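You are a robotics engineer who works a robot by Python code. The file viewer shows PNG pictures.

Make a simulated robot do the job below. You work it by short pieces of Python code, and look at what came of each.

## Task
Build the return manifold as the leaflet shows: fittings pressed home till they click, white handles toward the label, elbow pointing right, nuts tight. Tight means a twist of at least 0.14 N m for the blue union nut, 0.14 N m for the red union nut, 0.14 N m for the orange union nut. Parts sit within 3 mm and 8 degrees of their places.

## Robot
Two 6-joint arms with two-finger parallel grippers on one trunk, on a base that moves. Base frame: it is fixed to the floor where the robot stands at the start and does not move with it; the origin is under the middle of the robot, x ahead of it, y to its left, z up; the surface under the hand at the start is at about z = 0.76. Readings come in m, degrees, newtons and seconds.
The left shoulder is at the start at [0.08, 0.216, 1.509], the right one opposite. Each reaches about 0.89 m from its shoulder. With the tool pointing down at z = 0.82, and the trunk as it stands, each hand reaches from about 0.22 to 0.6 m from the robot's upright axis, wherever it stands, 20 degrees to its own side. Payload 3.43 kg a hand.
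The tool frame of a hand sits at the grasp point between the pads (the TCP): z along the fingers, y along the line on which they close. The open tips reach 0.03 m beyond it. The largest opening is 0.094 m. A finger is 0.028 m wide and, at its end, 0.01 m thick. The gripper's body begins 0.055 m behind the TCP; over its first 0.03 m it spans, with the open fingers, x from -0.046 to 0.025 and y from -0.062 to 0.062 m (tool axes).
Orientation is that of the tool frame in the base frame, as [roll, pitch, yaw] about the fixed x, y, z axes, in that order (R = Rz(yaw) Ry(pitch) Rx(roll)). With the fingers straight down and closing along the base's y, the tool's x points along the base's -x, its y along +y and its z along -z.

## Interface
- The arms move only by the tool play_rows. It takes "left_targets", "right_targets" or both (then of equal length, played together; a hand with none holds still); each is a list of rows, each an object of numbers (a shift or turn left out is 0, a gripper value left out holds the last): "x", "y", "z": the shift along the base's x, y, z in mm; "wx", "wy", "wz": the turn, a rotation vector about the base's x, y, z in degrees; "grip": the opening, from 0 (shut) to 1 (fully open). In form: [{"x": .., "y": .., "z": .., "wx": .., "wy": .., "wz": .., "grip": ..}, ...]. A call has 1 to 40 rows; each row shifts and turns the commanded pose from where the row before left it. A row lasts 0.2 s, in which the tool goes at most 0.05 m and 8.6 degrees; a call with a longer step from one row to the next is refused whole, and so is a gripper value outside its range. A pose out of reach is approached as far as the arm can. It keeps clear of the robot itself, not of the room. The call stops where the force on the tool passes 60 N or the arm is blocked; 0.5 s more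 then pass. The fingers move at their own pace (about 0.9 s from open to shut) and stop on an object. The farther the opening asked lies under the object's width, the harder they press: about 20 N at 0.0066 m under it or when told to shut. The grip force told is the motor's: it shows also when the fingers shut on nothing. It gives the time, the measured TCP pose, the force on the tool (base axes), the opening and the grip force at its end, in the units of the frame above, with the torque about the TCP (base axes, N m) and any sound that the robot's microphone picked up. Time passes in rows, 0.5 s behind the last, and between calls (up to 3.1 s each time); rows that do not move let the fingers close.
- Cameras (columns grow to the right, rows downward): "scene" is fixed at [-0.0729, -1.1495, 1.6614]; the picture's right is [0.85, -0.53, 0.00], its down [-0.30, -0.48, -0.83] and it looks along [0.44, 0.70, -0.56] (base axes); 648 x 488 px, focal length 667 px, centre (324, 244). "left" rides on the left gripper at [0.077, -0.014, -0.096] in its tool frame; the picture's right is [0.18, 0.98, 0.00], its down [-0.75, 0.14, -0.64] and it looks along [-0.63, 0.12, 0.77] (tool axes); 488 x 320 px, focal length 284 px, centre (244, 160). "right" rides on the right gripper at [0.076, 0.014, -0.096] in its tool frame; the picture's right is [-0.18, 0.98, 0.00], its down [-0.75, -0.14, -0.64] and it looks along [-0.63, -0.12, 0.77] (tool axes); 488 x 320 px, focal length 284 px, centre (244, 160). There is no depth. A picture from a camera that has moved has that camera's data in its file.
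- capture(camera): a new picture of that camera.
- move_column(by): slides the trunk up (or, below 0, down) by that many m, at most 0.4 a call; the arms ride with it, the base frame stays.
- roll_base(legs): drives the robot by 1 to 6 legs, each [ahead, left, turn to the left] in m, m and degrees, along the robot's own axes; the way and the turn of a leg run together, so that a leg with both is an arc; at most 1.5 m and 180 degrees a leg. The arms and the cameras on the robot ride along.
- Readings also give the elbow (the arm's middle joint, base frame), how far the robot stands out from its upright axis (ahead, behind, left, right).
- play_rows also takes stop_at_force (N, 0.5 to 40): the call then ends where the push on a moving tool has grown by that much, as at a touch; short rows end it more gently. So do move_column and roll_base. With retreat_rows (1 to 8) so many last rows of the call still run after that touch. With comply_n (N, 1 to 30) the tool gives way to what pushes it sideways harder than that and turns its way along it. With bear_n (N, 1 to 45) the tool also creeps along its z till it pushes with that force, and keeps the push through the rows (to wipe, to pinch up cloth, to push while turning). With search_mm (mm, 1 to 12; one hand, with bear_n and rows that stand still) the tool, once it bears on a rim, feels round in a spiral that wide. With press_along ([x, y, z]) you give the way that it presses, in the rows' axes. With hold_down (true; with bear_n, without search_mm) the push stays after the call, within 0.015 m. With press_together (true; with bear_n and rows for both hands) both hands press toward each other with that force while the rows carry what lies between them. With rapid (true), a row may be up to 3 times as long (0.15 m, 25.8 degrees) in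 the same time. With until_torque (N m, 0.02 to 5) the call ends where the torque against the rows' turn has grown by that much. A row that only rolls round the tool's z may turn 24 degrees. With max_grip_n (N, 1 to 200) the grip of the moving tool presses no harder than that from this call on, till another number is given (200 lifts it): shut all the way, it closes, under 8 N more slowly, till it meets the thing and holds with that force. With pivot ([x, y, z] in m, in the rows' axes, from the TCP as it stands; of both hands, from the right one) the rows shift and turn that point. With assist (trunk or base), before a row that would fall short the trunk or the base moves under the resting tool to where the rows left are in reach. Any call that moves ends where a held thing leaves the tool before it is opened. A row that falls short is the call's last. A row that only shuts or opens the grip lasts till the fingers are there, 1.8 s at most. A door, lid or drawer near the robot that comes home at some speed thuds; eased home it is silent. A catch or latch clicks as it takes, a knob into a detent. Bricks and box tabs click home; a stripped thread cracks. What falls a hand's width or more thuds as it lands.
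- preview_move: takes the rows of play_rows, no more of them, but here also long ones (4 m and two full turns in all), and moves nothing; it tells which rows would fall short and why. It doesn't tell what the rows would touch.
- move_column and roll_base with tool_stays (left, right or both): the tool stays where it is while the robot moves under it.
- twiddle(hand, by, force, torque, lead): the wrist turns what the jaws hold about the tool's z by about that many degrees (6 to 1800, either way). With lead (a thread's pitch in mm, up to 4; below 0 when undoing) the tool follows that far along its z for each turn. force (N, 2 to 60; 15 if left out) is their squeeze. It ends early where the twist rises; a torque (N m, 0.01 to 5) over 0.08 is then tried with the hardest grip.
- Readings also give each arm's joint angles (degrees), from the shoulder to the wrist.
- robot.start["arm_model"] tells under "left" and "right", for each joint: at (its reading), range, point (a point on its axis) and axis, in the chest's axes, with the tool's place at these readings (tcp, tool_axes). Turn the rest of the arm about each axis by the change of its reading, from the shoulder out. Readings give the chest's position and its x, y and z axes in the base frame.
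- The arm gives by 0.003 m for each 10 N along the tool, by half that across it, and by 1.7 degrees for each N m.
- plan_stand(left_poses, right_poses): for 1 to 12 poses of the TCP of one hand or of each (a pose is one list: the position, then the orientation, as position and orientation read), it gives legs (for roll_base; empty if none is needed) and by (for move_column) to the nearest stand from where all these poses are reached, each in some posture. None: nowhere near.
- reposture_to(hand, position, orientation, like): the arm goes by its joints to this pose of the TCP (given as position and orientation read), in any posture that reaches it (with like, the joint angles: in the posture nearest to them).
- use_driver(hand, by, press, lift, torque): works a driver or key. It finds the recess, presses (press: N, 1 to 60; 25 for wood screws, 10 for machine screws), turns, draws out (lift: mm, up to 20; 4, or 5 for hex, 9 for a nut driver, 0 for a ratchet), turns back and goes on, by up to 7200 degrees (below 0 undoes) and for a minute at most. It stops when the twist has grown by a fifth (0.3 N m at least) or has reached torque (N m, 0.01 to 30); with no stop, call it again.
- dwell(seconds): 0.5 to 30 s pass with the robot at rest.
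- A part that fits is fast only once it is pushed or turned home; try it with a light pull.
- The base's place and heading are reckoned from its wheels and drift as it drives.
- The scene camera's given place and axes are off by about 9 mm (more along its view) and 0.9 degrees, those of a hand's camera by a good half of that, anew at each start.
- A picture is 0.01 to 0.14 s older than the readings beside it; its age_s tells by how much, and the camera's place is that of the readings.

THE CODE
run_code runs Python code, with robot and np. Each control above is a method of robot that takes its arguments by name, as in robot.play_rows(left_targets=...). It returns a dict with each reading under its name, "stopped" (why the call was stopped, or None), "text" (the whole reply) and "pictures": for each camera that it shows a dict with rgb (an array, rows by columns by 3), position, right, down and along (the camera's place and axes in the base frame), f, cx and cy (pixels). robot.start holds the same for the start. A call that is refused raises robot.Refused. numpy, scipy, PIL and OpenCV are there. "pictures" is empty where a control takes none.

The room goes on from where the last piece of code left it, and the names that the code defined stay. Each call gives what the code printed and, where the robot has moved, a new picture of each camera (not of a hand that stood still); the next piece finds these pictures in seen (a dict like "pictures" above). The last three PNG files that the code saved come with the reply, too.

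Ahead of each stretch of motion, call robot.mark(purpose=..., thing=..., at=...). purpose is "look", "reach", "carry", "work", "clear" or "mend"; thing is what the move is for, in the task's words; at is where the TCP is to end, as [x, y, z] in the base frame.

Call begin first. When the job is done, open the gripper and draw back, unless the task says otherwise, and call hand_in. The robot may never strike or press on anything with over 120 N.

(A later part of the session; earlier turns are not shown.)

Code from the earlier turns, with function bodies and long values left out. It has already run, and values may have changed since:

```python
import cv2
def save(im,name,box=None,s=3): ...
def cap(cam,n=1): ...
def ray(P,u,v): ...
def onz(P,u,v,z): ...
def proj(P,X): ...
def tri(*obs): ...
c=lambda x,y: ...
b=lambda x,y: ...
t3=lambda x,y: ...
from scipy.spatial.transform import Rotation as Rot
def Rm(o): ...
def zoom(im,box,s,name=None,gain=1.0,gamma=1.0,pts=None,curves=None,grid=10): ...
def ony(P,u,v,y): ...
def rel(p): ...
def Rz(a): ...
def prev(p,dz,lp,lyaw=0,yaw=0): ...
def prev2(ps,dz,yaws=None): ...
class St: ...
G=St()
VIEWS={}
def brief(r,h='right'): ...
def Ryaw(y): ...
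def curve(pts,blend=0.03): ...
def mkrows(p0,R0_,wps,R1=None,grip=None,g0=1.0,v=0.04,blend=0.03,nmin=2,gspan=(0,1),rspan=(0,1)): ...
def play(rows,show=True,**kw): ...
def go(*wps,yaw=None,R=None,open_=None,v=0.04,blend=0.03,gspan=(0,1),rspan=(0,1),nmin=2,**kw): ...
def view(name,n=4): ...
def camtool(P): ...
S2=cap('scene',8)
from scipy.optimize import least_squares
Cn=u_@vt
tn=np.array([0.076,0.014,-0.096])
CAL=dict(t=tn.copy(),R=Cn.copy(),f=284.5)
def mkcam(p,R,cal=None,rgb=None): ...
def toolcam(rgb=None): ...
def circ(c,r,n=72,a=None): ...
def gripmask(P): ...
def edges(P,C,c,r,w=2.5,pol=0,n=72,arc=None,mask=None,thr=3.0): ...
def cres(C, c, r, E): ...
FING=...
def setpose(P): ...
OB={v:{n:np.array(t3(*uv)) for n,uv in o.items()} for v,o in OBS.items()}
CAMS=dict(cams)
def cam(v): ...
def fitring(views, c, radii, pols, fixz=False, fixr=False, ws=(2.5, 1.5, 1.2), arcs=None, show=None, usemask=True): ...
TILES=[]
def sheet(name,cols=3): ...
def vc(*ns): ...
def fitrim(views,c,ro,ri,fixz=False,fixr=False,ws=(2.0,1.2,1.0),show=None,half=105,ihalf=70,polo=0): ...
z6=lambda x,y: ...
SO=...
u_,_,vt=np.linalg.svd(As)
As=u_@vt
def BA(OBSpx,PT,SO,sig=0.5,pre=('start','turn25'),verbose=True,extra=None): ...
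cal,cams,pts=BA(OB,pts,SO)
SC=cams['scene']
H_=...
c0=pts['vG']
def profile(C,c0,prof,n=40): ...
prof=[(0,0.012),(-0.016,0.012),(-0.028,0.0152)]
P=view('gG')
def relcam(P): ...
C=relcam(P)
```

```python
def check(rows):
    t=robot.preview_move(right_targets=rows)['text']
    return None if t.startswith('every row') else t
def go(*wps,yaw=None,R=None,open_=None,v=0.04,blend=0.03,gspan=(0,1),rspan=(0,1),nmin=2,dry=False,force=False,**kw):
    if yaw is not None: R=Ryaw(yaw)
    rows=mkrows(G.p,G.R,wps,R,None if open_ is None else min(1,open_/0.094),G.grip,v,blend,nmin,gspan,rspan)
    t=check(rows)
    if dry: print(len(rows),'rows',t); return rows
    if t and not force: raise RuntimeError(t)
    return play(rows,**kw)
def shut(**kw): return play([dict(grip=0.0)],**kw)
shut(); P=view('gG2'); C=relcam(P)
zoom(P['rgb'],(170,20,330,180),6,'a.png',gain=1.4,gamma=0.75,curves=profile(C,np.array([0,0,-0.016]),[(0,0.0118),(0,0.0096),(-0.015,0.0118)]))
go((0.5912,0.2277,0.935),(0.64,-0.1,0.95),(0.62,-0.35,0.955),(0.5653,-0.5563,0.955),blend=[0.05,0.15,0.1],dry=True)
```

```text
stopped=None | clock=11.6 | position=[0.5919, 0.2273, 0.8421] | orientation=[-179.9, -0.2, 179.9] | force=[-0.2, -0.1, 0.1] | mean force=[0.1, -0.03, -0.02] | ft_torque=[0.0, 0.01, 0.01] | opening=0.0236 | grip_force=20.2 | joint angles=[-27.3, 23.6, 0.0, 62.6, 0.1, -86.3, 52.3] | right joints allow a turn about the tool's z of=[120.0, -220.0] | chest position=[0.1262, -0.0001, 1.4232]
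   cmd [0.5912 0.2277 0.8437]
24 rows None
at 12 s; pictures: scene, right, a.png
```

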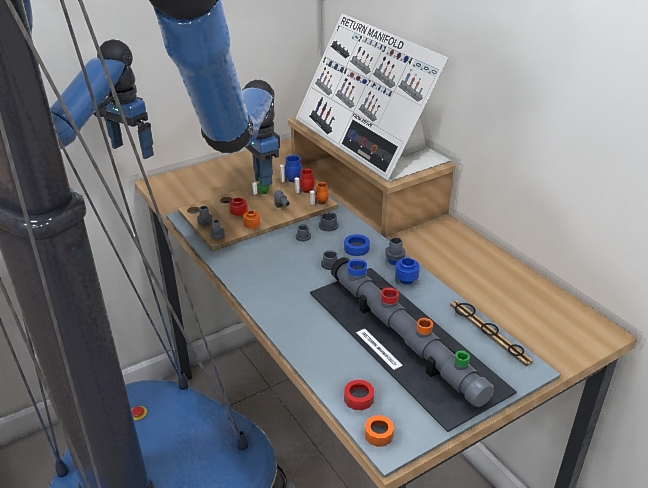

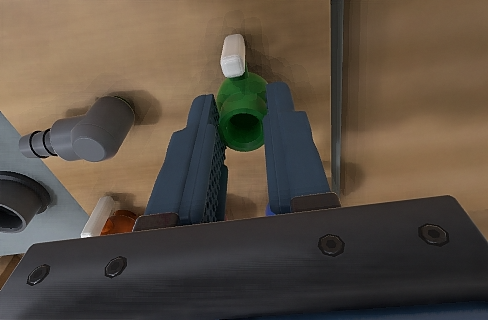

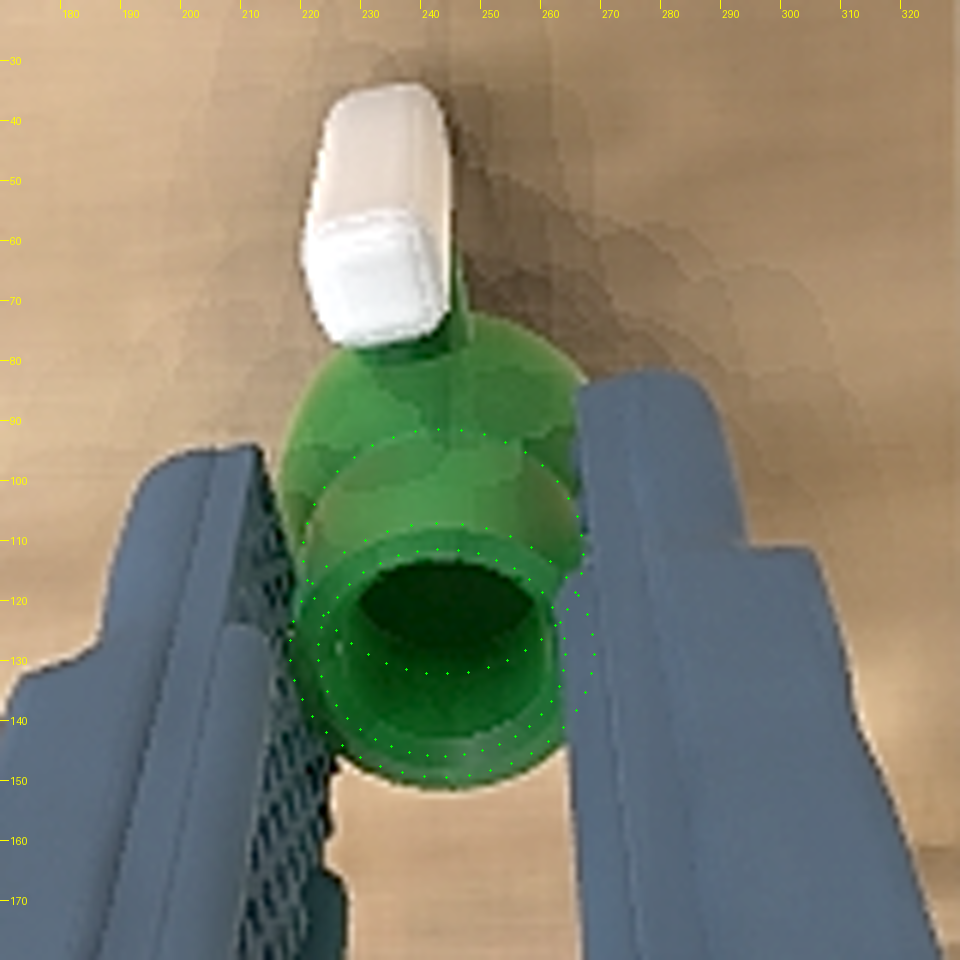

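```python
robot.mark(purpose='carry',thing='green valve to the green port',at=[0.565,-0.556,0.92])
go((0.5912,0.2277,0.935),(0.64,-0.1,0.95),(0.62,-0.35,0.955),(0.572,-0.508,0.955),blend=[0.05,0.15,0.1],v=0.045)
P=view('nearPG');C=cam('nearPG');print((P['pose0']-P['cmd'])*1000)
zoom(P['rgb'],(100,0,400,170),5,'a.png',gain=1.2,gamma=0.8,curves=profile(C,np.array([0.5653,-0.5563,0.85]),[(0,0.0118),(0,0.0096)])+profile(C,np.array([0.5638,-0.4563,0.85]),[(0,0.0138),(0,0.0116)]))
S3=cap('scene',4);zoom(S3['rgb'],(380,220,520,400),6,'b.png')
```

```text
stopped=None | clock=16.2 | position=[0.5707, -0.5084, 0.9564] | orientation=[-179.9, -0.1, 179.9] | force=[0.0, -0.4, -0.2] | ft_torque=[0.0, -0.03, -0.03] | opening=0.0235 | grip_force=19.4 | joint angles=[75.7, 16.0, 0.0, 94.5, -0.1, -110.5, -50.8] | right joints allow a turn about the tool's z of=[220.0, -120.0] | chest position=[0.1262, -0.0004, 1.4232]
   cmd [ 0.572 -0.508  0.955]
[-1.325   0.3263  1.9511]
at 16 s; pictures: scene, right, a.png, b.png
```

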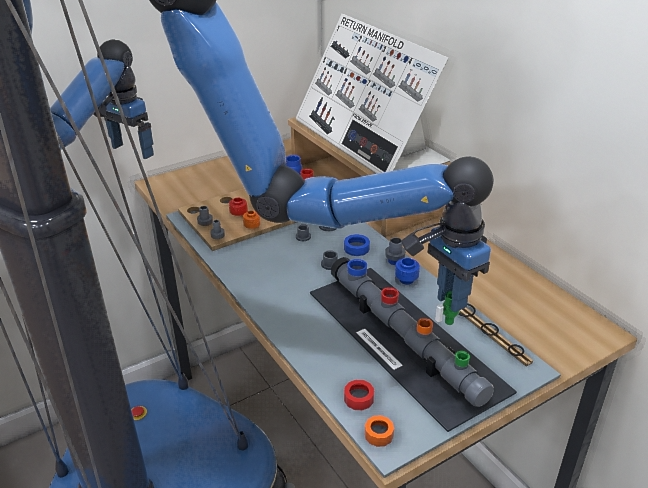

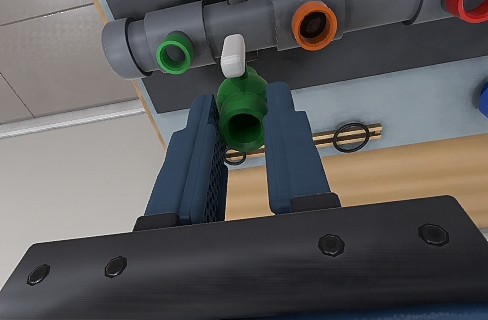

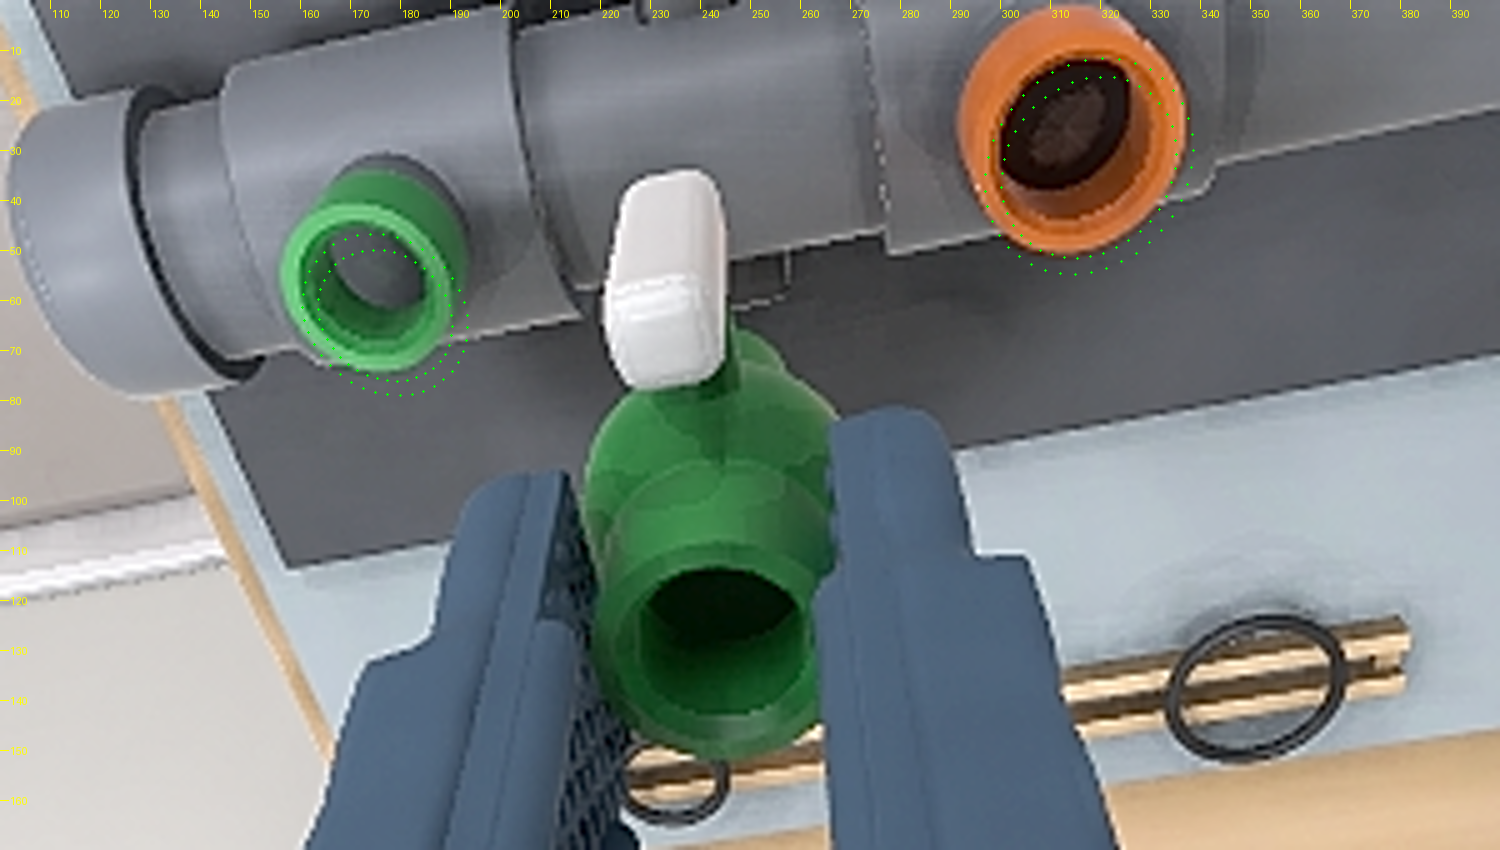

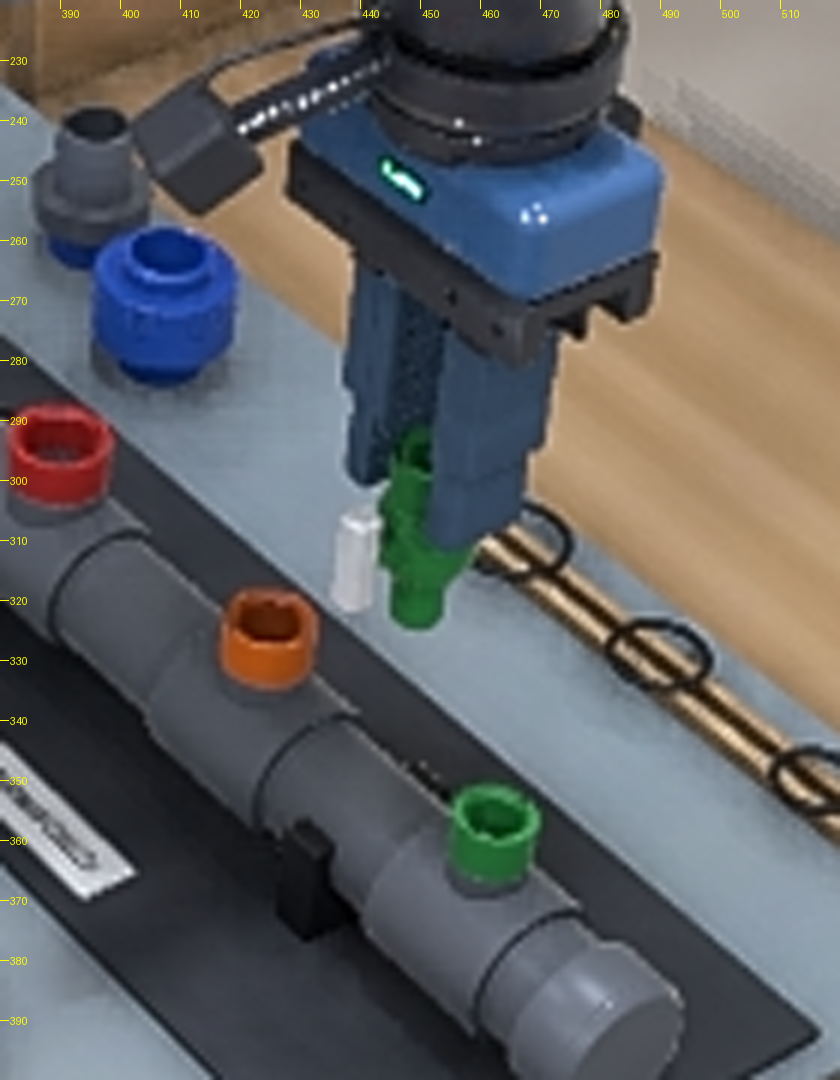

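```python
P=VIEWS['nearPG'];C=cam('nearPG')
for n,px,rr in [('pG',(173.6,57.2),(0.0118,0.0098)),('pO',(315.5,30.5),(0.0138,0.0118))]:
    c0=onz(C,*px,0.85)
    f1=fitring([(P,C)],c0,rr,(0,1),fixz=True,ws=(1.5,1.0,1.0),show=True);print(n,f1,proj(C,f1[0]))
    OB.setdefault('nearPG',{})[n]=proj(C,f1[0]);pts[n]=f1[0]
sheet('a.png')
f1=fitring([(P,C)],onz(C,351,137.5,0.775),(0.0195,0.0165),(1,-1),fixz=True,ws=(1.5,1.0,1.0));print('ring',f1)
OB['nearPG']['oR']=proj(C,f1[0]);pts['oR']=f1[0]
```

```text
pG (array([ 0.561 , -0.5576,  0.85  ]), array([0.012 , 0.0096]), 0.17, 148) [173.4108  58.1071]
pO (array([ 0.5603, -0.4576,  0.85  ]), array([0.014 , 0.0117]), 0.18, 147) [315.5963  29.1931]
ring (array([ 0.7147, -0.4069,  0.775 ]), array([0.0187, 0.0172]), 0.18, 143)
at 16 s; pictures: a.png
```

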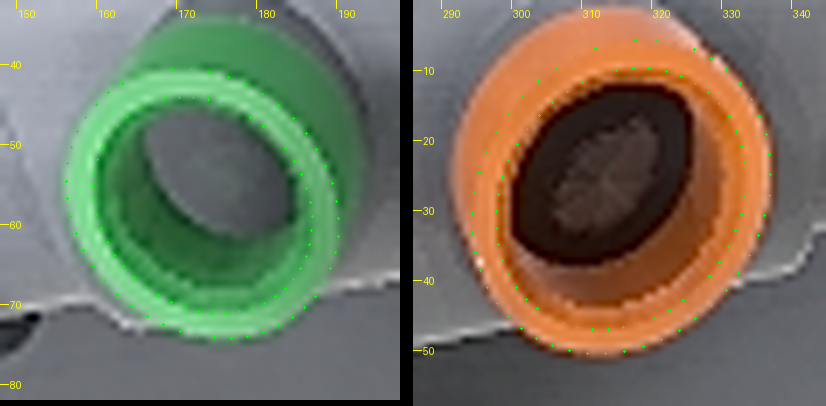

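```python
P=VIEWS['nearPG'];Cr=mkcam(np.zeros(3),P['R0'],None,P['rgb'])
f1=fitring([(P,Cr)],(0.0005,0,-0.0155),(0.012,0.0096),(0,1),fixr=True,ws=(1.5,1,1),usemask=False,arcs=[(-50,50),(130,230)]);print('top',f1)
top=f1[0]
prof=[(0,0.012),(0,0.0096),(-0.015,0.012),(-0.028,0.0152),(-0.060,0.008)]
TILES.append(zoom(P['rgb'],(205,50,285,160),9,gain=1.4,gamma=0.75,curves=profile(Cr,top,prof)))
TILES.append(zoom(S3['rgb'],(425,280,485,380),10,gain=1.2,gamma=0.8,curves=profile(SC,P['pose0']+top,[(0,0.012),(-0.060,0.008)],20)+profile(SC,pts['pG'],[(0,0.012)],20)))
sheet('a.png')
```

```text
top (array([-0.0001,  0.    , -0.0142]), array([0.012 , 0.0096]), 0.19, 145)
at 16 s; pictures: a.png
```

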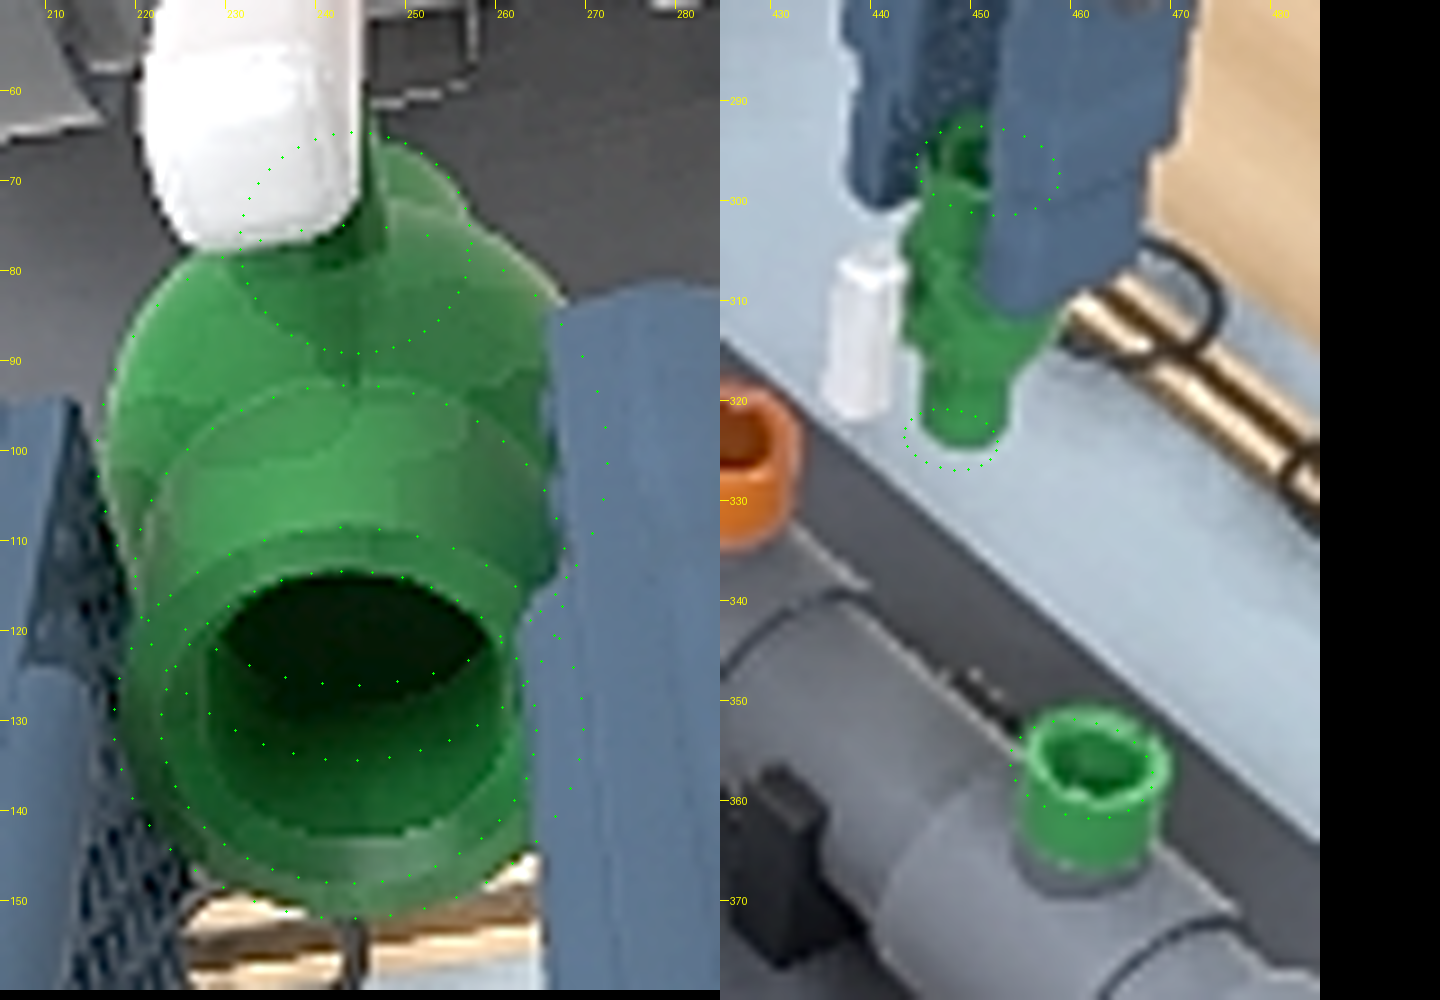

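```python
d=pts['pG']-P['pose0'];tgt=G.p+d;print(tgt)
go((tgt[0],tgt[1],0.945),(tgt[0],tgt[1],0.925),v=0.025,blend=0.02)
P=view('overPG');C=cam('overPG');print((P['pose0']-P['cmd'])*1000)
Cr=relcam(P)
zoom(P['rgb'],(190,20,300,130),9,'a.png',gain=1.3,gamma=0.8,curves=profile(Cr,np.array([0,0,-0.077]),[(0,0.012),(0,0.0096),(-0.014,0.012)]))
```

```text
[ 0.5624 -0.5579  0.848 ]
stopped=None | clock=17.5 | position=[0.5619, -0.5581, 0.9264] | orientation=[-179.9, -0.2, 179.9] | force=[0.4, 0.1, -0.3] | ft_torque=[0.0, 0.02, 0.0] | opening=0.0235 | grip_force=19.8 | joint angles=[80.4, 20.8, 0.0, 81.8, -0.2, -102.7, -55.4] | right joints allow a turn about the tool's z of=[220.0, -110.0] | chest position=[0.1263, 0.0, 1.4232]
   cmd [ 0.5624 -0.5579  0.925 ]
[-0.4536  0.3875  2.1631]
at 17 s; pictures: scene, right, a.png
```

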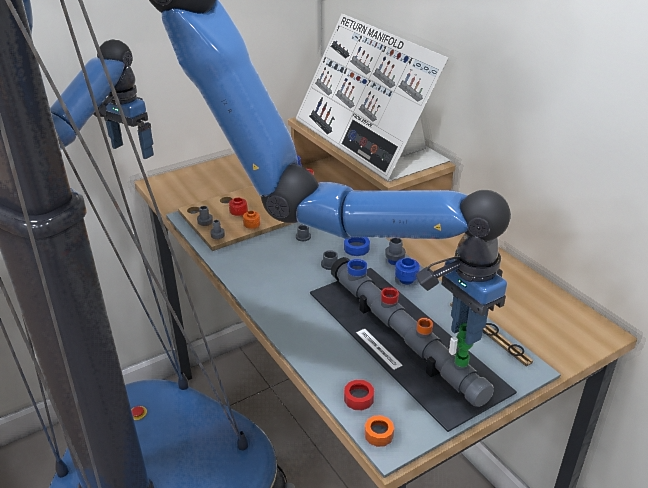

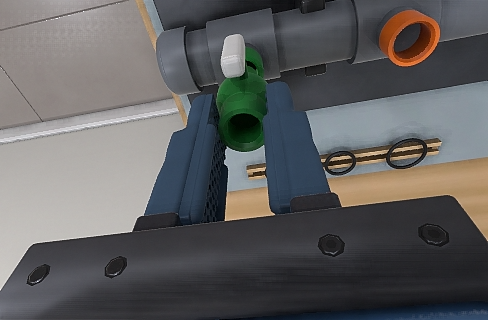

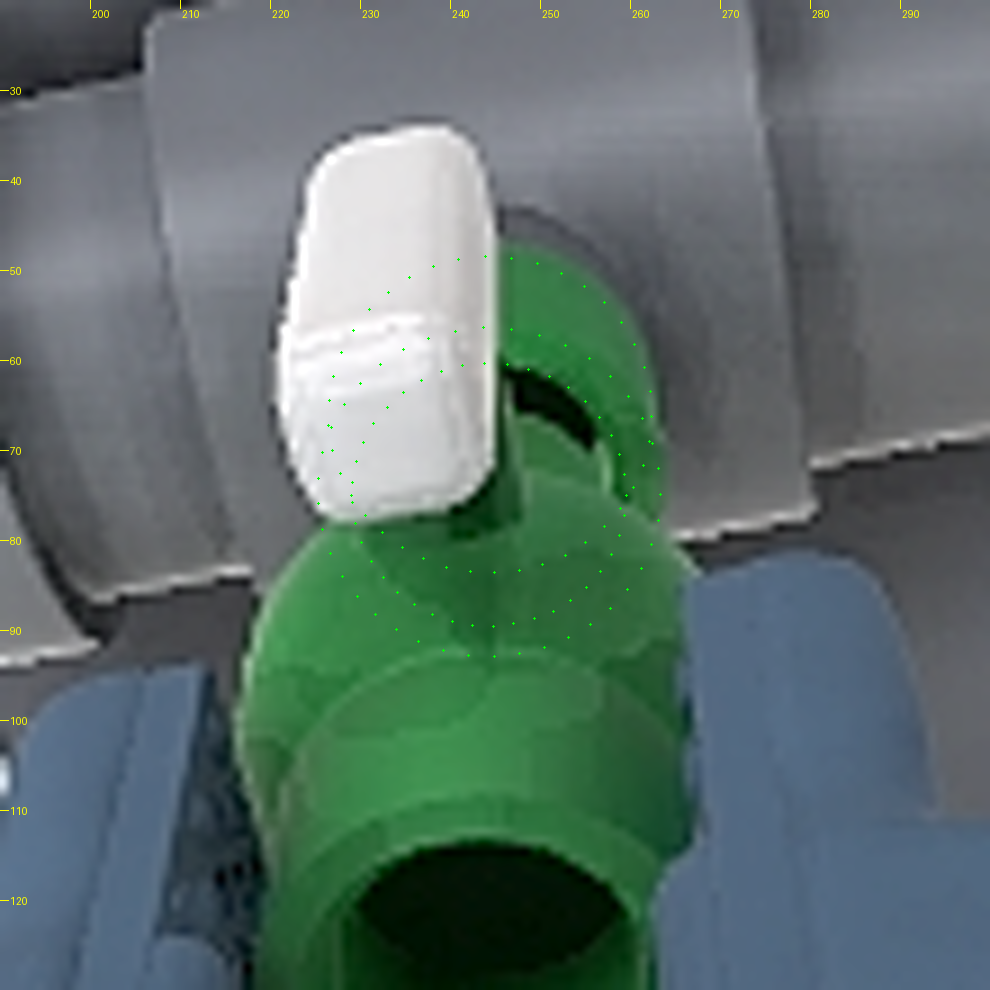

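```python
robot.mark(purpose='work',thing='press green valve home',at=[0.562,-0.558,0.905])
r=play([dict(z=-2.5)]*10,stop_at_force=6);print(r['text'][:600])
```

```text
stopped=stopped in row 9 (right hand): the force on the tool changed by as much as was asked; the commanded pose now lies on the row's line, as far along as the tool got | clock=19.7 | position=[0.5616, -0.5578, 0.9086] | orientation=[-180.0, -0.2, 179.9] | force=[-3.1, 0.6, -0.1] | ft_torque=[0.02, 0.02, -0.02] | opening=0.023 | grip_force=20.0 | joint angles=[80.3, 20.7, 0.0, 79.1, -0.2, -99.9, -55.4] | right joints allow a turn about the tool's z of=[220.0, -110.0] | chest position=[0.1256, -0.0001, 1.4231] | heard=snap | stopped in row 9 (right hand)=the force on the tool changed by as much as was asked; the commanded pose now lies on the row's line, as far along as the tool got
   cmd [ 0.5624 -0.5579  0.9   ]
clock: 19.7
left_position: [0.3049, 0.353, 0.956]
left_orientation: [-179.8, 0.1, -155.2]
left_force: [0.4, 1.0, -0.1]
left_ft_torque: [0.02, 0.01, -0.02]
left_opening: 0.0941
left_grip_force: 0.1
left_joint angles: [7.1, -17.5, 0.0, 131.2, 0.1, -113.6, -7.1]
left_elbow: [0.0445, 0.19, 1.0663]
right_position: [0.5616, -0.5578, 0.9086]
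right_orientation: [-180.0, -0.2, 179.9]
right_force: [-3.1, 0.6, -0.1]
right_ft_torque: [0.02, 0.02, -0.02]
right_opening: 0.023
right_grip_force: 20.0
right_joint angles: [80.3, 20.7, 0.0, 79.1, -0.2, -99.9, -55.4]
right_elbow: [0.3808, -0.2937, 1.098]
right jo
at 20 s; pictures: scene, right
```

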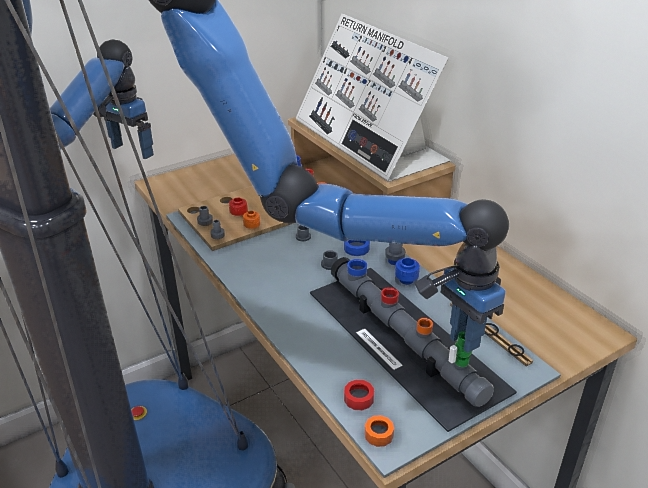

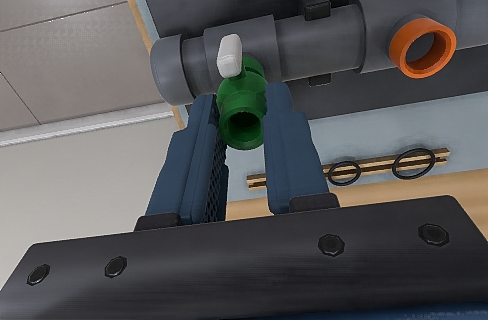

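```python
G.p[2]=0.9086-0.0016
P=view('inPG')
r=play([dict(z=1.0)]*4,stop_at_force=4)
P2=view('pullPG')
for Q in (VIEWS['overPG'],P,P2):TILES.append(zoom(Q['rgb'],(205,25,285,160),6,gain=1.4,gamma=0.75))
sheet('a.png')
```

```text
stopped=stopped in row 4 (right hand): the force on the tool changed by as much as was asked; the commanded pose now lies on the row's line, as far along as the tool got | clock=21.1 | position=[0.5616, -0.5579, 0.9086] | orientation=[-180.0, -0.3, 179.9] | force=[-1.1, 0.4, 1.5] | ft_torque=[0.04, 0.05, -0.01] | opening=0.023 | grip_force=19.9 | joint angles=[80.4, 20.6, 0.0, 79.2, -0.2, -99.9, -55.4] | right joints allow a turn about the tool's z of=[220.0, -110.0] | chest position=[0.126, -0.0004, 1.4233] | stopped in row 4 (right hand)=the force on the tool changed by as much as was asked; the commanded pose now lies on the row's line, as far along as the tool got
   cmd [ 0.5624 -0.5579  0.911 ]
at 21 s; pictures: scene, a.png
```

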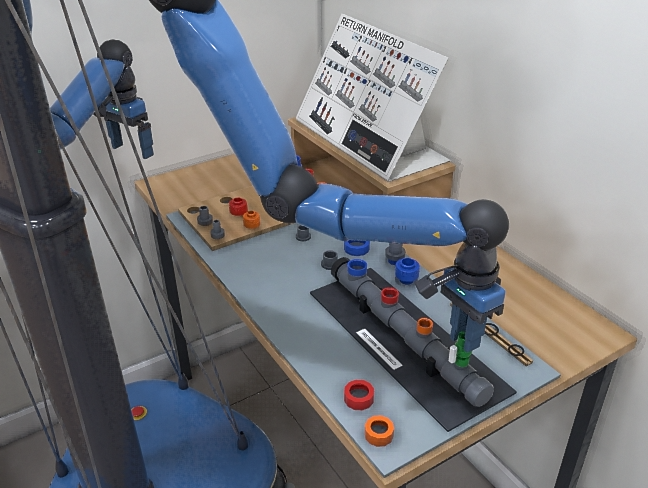

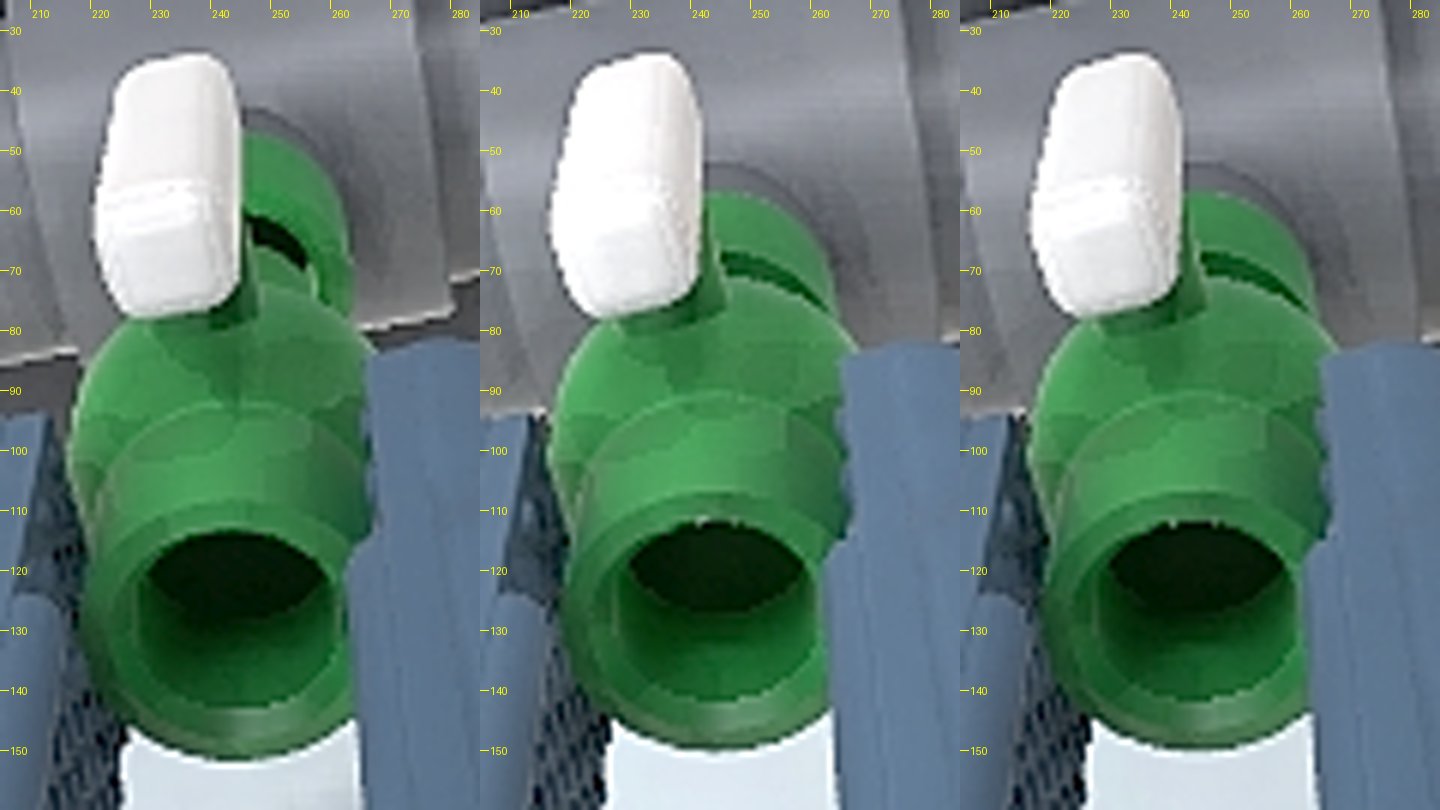

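```python
def whitec(P,box):
    x0,y0,x1,y1=box;im=P['rgb'][y0:y1,x0:x1].astype(float);m=im.min(2)>0.6*im.min(2).max()
    from scipy.ndimage import label
    l,n=label(m);k=np.argmax(np.bincount(l.ravel())[1:])+1;ys,xs=np.nonzero(l==k);return xs.mean()+x0+.5,ys.mean()+y0+.5
for k in ('gG','overPG','pullPG'):
    P=VIEWS[k];Cr=relcam(P)
    top=fitring([(P,Cr)],(0.0,0,-0.015),(0.012,0.0096),(0,1),fixr=True,ws=(1.5,1,1),usemask=False,arcs=[(-50,50),(130,230)])[0]
    uv=whitec(P,(210,28,250,82));X=onz(Cr,*uv,top[2]-0.026);d=X-top
    print(k,top,uv,d,np.degrees(np.arctan2(-d[1],-d[0])))
for k in ('nearPG','overPG','pullPG'):
    P=VIEWS[k];C=cam(k);f1=fitring([(P,C)],pts['pO'],(0.014,0.0117),(0,1),fixr=True,ws=(2.5,1.5,1.0));print(k,f1,(P['pose0']-P['cmd'])*1000)
```

```text
gG [-0.0006 -0.0008 -0.0152] (np.float64(228.84668721109398), np.float64(58.06240369799691)) [-0.0245 -0.0018 -0.026 ] 4.246030833380949
overPG [-0.0003  0.0002 -0.0139] (np.float64(233.08263971462546), np.float64(55.30737217598097)) [-0.0262 -0.0004 -0.026 ] 0.831387640540644
pullPG [ 0.      0.0001 -0.0156] (np.float64(228.6144343302991), np.float64(55.48309492847854)) [-0.0262 -0.0026 -0.026 ] 5.66792684833037
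nearPG (array([ 0.5602, -0.4576,  0.8502]), array([0.014 , 0.0117]), 0.16, 147) [-1.325   0.3263  1.9511]
overPG (array([ 0.5601, -0.4573,  0.8511]), array([0.014 , 0.0117]), 0.18, 147) [-0.4536  0.3875  2.1631]
pullPG (array([ 0.56  , -0.4575,  0.8497]), array([0.014 , 0.0117]), 0.18, 149) [-1.0668 -0.1951 -1.2471]
at 21 s; pictures: none, as the robot has not moved
```

```python
G.p[2]=0.9073
robot.mark(purpose='work',thing='turn green valve handle toward the label',at=[0.562,-0.558,0.908])
r=play([dict(wz=-1.2)]*4,until_torque=0.15)
P=view('twPG');setpose(P);Cr=mkcam(np.zeros(3),P['R0'],None,P['rgb'])
top=fitring([(P,Cr)],(0.0,0,-0.015),(0.012,0.0096),(0,1),fixr=True,ws=(1.5,1,1),usemask=False,arcs=[(-50,50),(130,230)])[0]
uv=whitec(P,(210,28,250,82));X=onz(Cr,*uv,top[2]-0.026);d=X-top
print(top,uv,d,np.degrees(np.arctan2(-d[1],-d[0])))
```

```text
stopped=stopped in row 2 (right hand): the torque grew by the amount asked; the commanded pose is now the measured one | clock=21.9 | position=[0.5616, -0.5578, 0.9087] | orientation=[-180.0, 0.0, 179.1] | force=[-1.8, 0.0, 0.1] | ft_torque=[0.01, 0.01, -0.18] | opening=0.023 | grip_force=19.5 | joint angles=[80.4, 20.5, 0.0, 79.4, -0.1, -99.8, -54.6] | right joints allow a turn about the tool's z of=[220.0, -110.0] | chest position=[0.1262, -0.0003, 1.4232] | stopped in row 2 (right hand)=the torque grew by the amount asked; the commanded pose is now the measured one
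   cmd [ 0.5624 -0.5579  0.9073]
[ 0.     -0.     -0.0158] (np.float64(227.44827586206895), np.float64(55.77188328912467)) [-0.0261 -0.0028 -0.026 ] 6.032849419152024
at 22 s; pictures: scene
```

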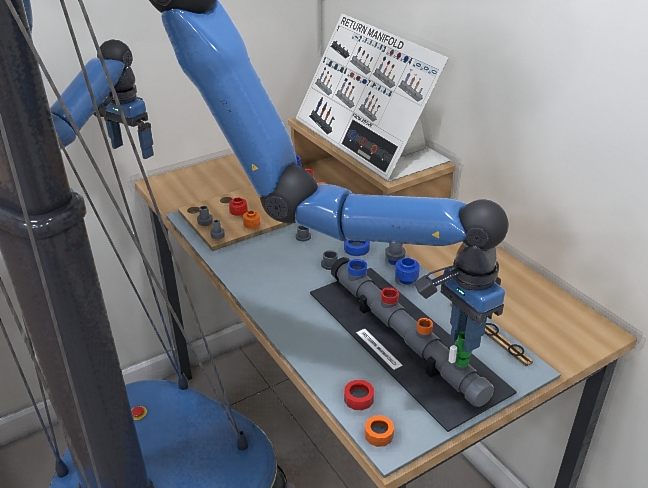

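```python
def sync(name='tmp'):
    P=view(name,1);setpose(P);G.p=P['pose0'].copy();G.R=P['R0'].copy()
P=VIEWS['twPG'];G.p=P['pose0'].copy();G.R=P['R0'].copy();print(G.p)
AX={'G':np.array([0.561,-0.5576]),'O':np.array([0.5602,-0.4575])}
robot.mark(purpose='clear',thing='green valve',at=[0.561,-0.558,0.95])
play([dict(grip=0.048/0.094)],show=False)
robot.mark(purpose='reach',thing='orange valve',at=[0.6914,0.1045,0.849])
go((G.p[0],G.p[1],0.958),(0.63,-0.33,0.95),(0.6914,0.1045,0.925),(0.6914,0.1045,0.8487),yaw=0,blend=[0.025,0.15,0.045],v=0.045)
def inhand(P,c0,ro,ri,fixz=False,arcs=None,pol=(0,1),ws=(2,1.2,1.0)):
    setpose(P);Cr=mkcam(np.zeros(3),P['R0'],None,P['rgb'])
    return fitring([(P,Cr)],c0,(ro,ri),pol,fixr=True,fixz=fixz,ws=ws,usemask=False,arcs=arcs,show=True)
P=view('gO');print(inhand(P,(0,0,-0.0155),0.014,0.0117));sheet('a.png');print(P['pose0'])
```

```text
[ 0.5613 -0.5574  0.9099]
stopped=None | clock=27.4 | position=[0.689, 0.1032, 0.8471] | orientation=[-179.9, 0.0, -179.4] | force=[0.0, 0.0, 0.2] | ft_torque=[0.0, -0.02, 0.02] | opening=0.0482 | grip_force=0.1 | joint angles=[-8.9, 20.9, 0.0, 67.5, -0.2, -88.5, 33.2] | right joints allow a turn about the tool's z of=[140.0, -200.0] | chest position=[0.1261, -0.0001, 1.4232]
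   cmd [0.6914 0.1045 0.8487]
(array([ 0.0013, -0.0003, -0.0172]), array([0.014 , 0.0117]), 0.57, 123)
[0.6893 0.1038 0.8478]
at 27 s; pictures: scene, right, a.png
```

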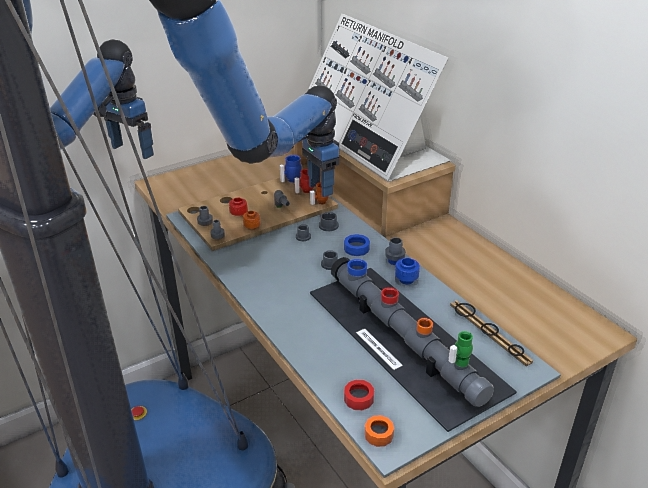

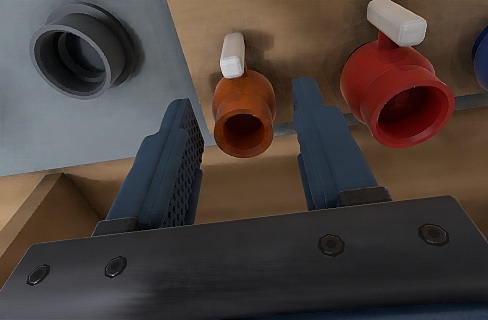

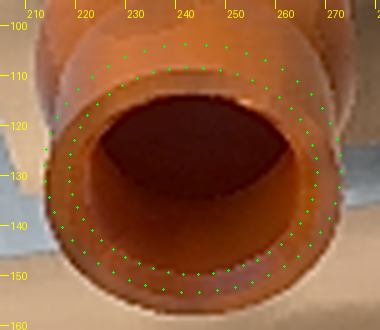

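```python
from scipy.optimize import minimize
def gradimgs(P,sig=0.5):
    key='_g%.2f'%sig
    if key not in P:
        im=P['rgb'].astype(np.float32);im=np.log(im+25)*100
        im=cv2.resize(im,None,fx=3,fy=3,interpolation=cv2.INTER_CUBIC)
        im=cv2.GaussianBlur(im,(0,0),sig*3)
        P[key]=(np.gradient(im,axis=1)*3,np.gradient(im,axis=0)*3)
    return P[key]
def samp(img,q):
    m=(q*3-0.5).astype(np.float32).reshape(1,-1,2)
    return np.concatenate([cv2.remap(img,m[:,i:i+30000],None,cv2.INTER_LINEAR,borderMode=cv2.BORDER_CONSTANT)[0] for i in range(0,m.shape[1],30000)])
def score(P,C,cs,feats,mask=None,sig=0.5):
    # cs: (n,3) centres; feats: (dz,r,pol,arc centre relative to the view direction,half arc)
    gx,gy=gradimgs(P,sig);cs=np.atleast_2d(cs);d=cs.mean(0)-C['position'];a0=np.arctan2(d[1],d[0]);tot=0
    for dz,r,pol,ac,ha in feats:
        a=a0+np.radians(ac+np.arange(-ha+2.5,ha,5.0));ring=circ([0,0,dz],r,a=a)
        q=proj(C,cs[:,None]+ring[None]);q0=proj(C,cs.mean(0)+ring);t=proj(C,cs.mean(0)+circ([0,0,dz],r,a=a+1e-3))-q0;t/=np.linalg.norm(t,axis=1)[:,None]
        nr=np.stack([t[:,1],-t[:,0]],1);nr*=np.sign(((q0-proj(C,cs.mean(0)+[0,0,dz]))*nr).sum(1))[:,None]
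        ok=np.ones(len(a),bool)
        if mask is not None: ok=~mask[np.clip(q0[:,1].astype(int),0,319),np.clip(q0[:,0].astype(int),0,487)]
        g=samp(gx,q.reshape(-1,2)).reshape(len(cs),len(a),3)*nr[None,:,0:1]+samp(gy,q.reshape(-1,2)).reshape(len(cs),len(a),3)*nr[None,:,1:2]
        m=np.linalg.norm(g,axis=2) if pol==0 else np.maximum(pol*g.sum(2)/1.7,0)
        tot=tot+(np.sqrt(m+4)*ok).sum(1)
    return tot
def find(views,c0,feats,span=(3,3,3),show=True,usemask=True):
    c0=np.array(c0,float);ms=[gripmask(P) if usemask and 'open' in P else None for P,C in views]
    c=c0.copy()
    for sp,st in((np.array(span,float),0.4),(np.minimum(span,0.8),0.1)):
        ax=[np.arange(-s,s+1e-6,st) if s>0 else np.array([0.]) for s in sp]
        D=np.stack(np.meshgrid(*ax,indexing='ij'),-1).reshape(-1,3)/1000
        s=sum(score(P,C,c+D,feats,m) for (P,C),m in zip(views,ms));c=c+D[s.argmax()]
    if show:
        for P,C in views:
            q=np.concatenate([proj(C,circ(c+[0,0,f[0]],f[1])) for f in feats]);x0,y0=np.maximum(q.min(0)-10,0).astype(int);x1,y1=np.minimum(q.max(0)+10,[P['rgb'].shape[1],P['rgb'].shape[0]]).astype(int)
            if x1-x0<4 or y1-y0<4: continue
            d=c-C['position'];a0=np.arctan2(d[1],d[0])
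            TILES.append(zoom(P['rgb'],(x0,y0,x1,y1),max(2,int(480/max(x1-x0,y1-y0))),gain=1.3,gamma=0.75,curves=[proj(C,circ(c+[0,0,f[0]],f[1],a=a0+np.radians(f[3]+np.arange(-f[4],f[4]+1,10.)))) for f in feats]))
    return c
def view(name,n=4):
    P=cap('right',n); r=G.last
    P['tcp']=np.array(r['right_position']);P['ori']=np.array(r['right_orientation']);P['cmd']=G.p.copy();P['cmdR']=G.R.copy();P['open']=r['right_opening']
    P['joints']=r['right_joint angles'];P['chest']=r['chest position'];setpose(P)
    VIEWS[name]=P;CAMS.pop(name,None)
    return P
def rel(P): return (P,mkcam(np.zeros(3),P['R0'],None,P['rgb']))
DIA=dict(G=0.016,O=0.020,R=0.025,B=0.032)
def sock(k):
    r=DIA[k]/2;return [(0,r+0.004,0,0,180),(0,r+0.0017,1,180,60)]
P=VIEWS['gO']
print(find([rel(P)],(0.001,0,-0.0155),sock('O')))
print(find([rel(VIEWS['gG'])],(0.0,0,-0.0155),sock('G')))
print(find([rel(VIEWS['gG2'])],(0.0,0,-0.0155),sock('G')))
print(find([rel(VIEWS['pullPG'])],(0.0,0,-0.0155),sock('G')))
def sock(k):
    r=DIA[k]/2;return [(0,r+0.004,0,0,180),(0,r+0.0017,1,180,60)]
print('red',find([(P,cam('gO'))],pts['vR'],sock('R')))
sheet('a.png')
```

```text
[ 0.0027 -0.0006 -0.0153]
Traceback (most recent call last):
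  File "code32", line 53, in <module>
    print(find([rel(VIEWS['gG'])],(0.0,0,-0.0155),sock('G')))
                ~~~^^^^^^^^^^^^^
  File "code32", line 47, in rel
    def rel(P): return (P,mkcam(np.zeros(3),P['R0'],None,P['rgb']))
                                            ~^^^^^^
KeyError: 'R0'
at 27 s; pictures: none, as the robot has not moved
```

```python
for P in VIEWS.values(): setpose(P)
for k in ('gG','gG2','overPG','pullPG'): print(k,find([rel(VIEWS[k])],(0.0,0,-0.0155),sock('G')))
P=VIEWS['gO']
print('red',find([(P,cam('gO'))],pts['vR'],sock('R')))
sheet('a.png')
```

```text
gG [-0.0002 -0.0008 -0.0158]
gG2 [ 0.0002 -0.     -0.0148]
overPG [ 0.0005 -0.0001 -0.0151]
pullPG [ 0.0004 -0.0001 -0.0163]
red [0.6911 0.1757 0.8381]
at 27 s; pictures: a.png
```

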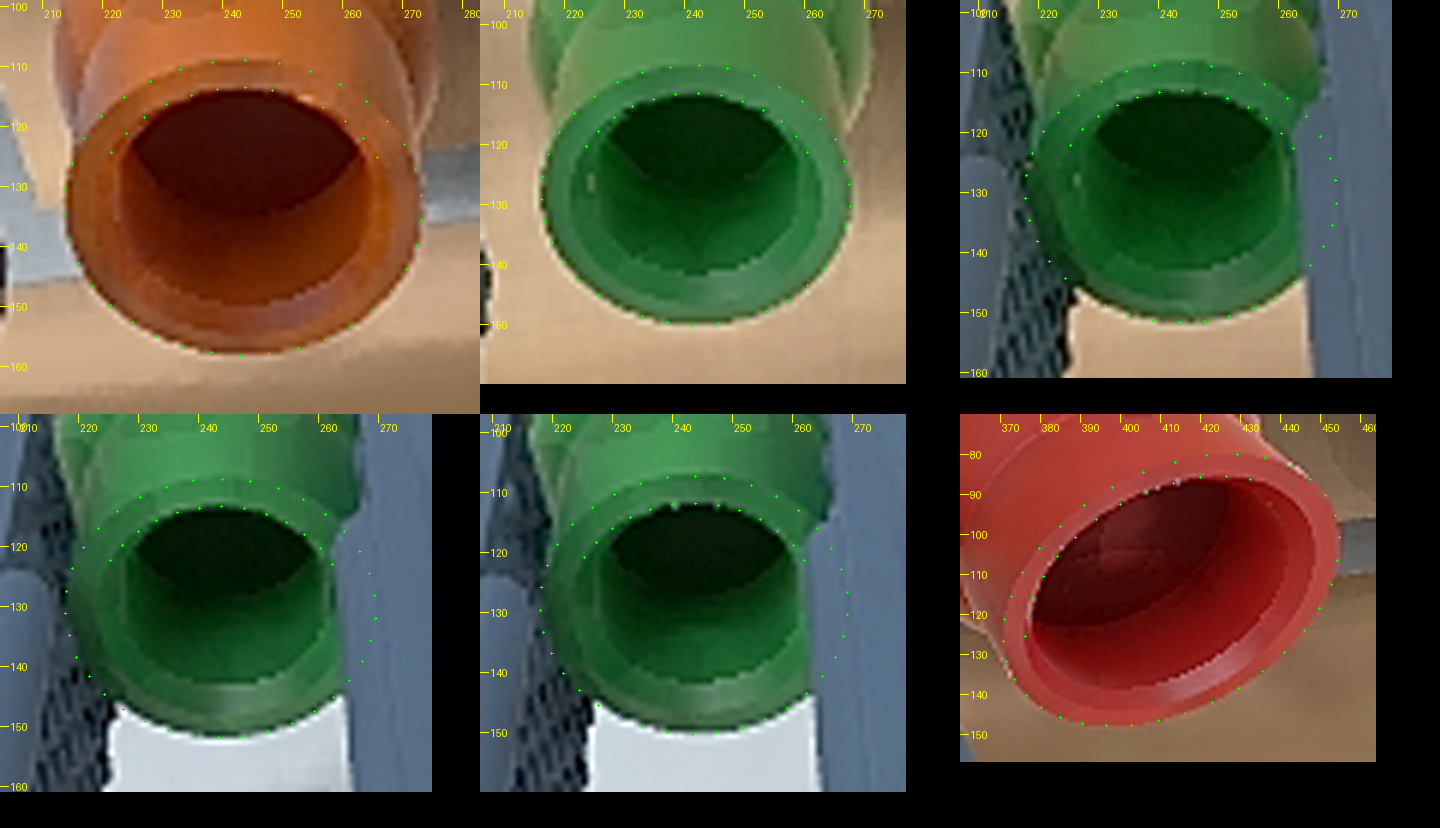

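```python
G.R=VIEWS['gO']['R0'].copy()
def nudge(d,yaw=None,grip=None):
    row=dict(x=d[0]*1000,y=d[1]*1000,z=d[2]*1000)
    if yaw is not None:
        a=Rot.from_matrix(Ryaw(yaw)@G.R.T).as_rotvec(degrees=True);row.update(wx=a[0],wy=a[1],wz=a[2])
    if grip is not None: row['grip']=grip
    return {k:float(v) for k,v in row.items()}
play([nudge((0.0027,-0.0006,0),yaw=0,grip=0.036/0.094),dict(grip=0.0)])
P=view('gO2');top=find([rel(P)],(0,0,-0.0153),sock('O'));print(top,find([rel(P)],(0,0,-0.0153),sock('O'),span=(3,3,0),show=False))
def hyaw(P,top,box=(205,15,255,85),dz=-0.028):
    uv=whitec(P,box);d=onz(rel(P)[1],*uv,top[2]+dz)-top;return np.round(uv,1),d,round(np.degrees(np.arctan2(-d[1],-d[0])),1)
print(hyaw(P,top))
TILES.append(zoom(P['rgb'],(195,15,295,165),4,gain=1.4,gamma=0.75));sheet('a.png')
```

```text
stopped=None | clock=28.3 | position=[0.6934, 0.1045, 0.8477] | orientation=[-179.8, -0.1, 179.7] | force=[0.3, -0.4, 1.7] | ft_torque=[-0.06, 0.0, 0.0] | opening=0.0271 | grip_force=20.6 | joint angles=[-8.6, 21.6, 0.0, 66.6, -0.2, -88.3, 33.7] | right joints allow a turn about the tool's z of=[130.0, -200.0] | chest position=[0.1258, -0.0004, 1.4232]
   cmd [0.6941 0.1039 0.8487]
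[-0.0014  0.0001 -0.0164] [-0.0021  0.0004 -0.0153]
(array([229.1,  50.7]), array([-0.0261, -0.0023, -0.028 ]), np.float64(4.9))
at 28 s; pictures: scene, right, a.png
```

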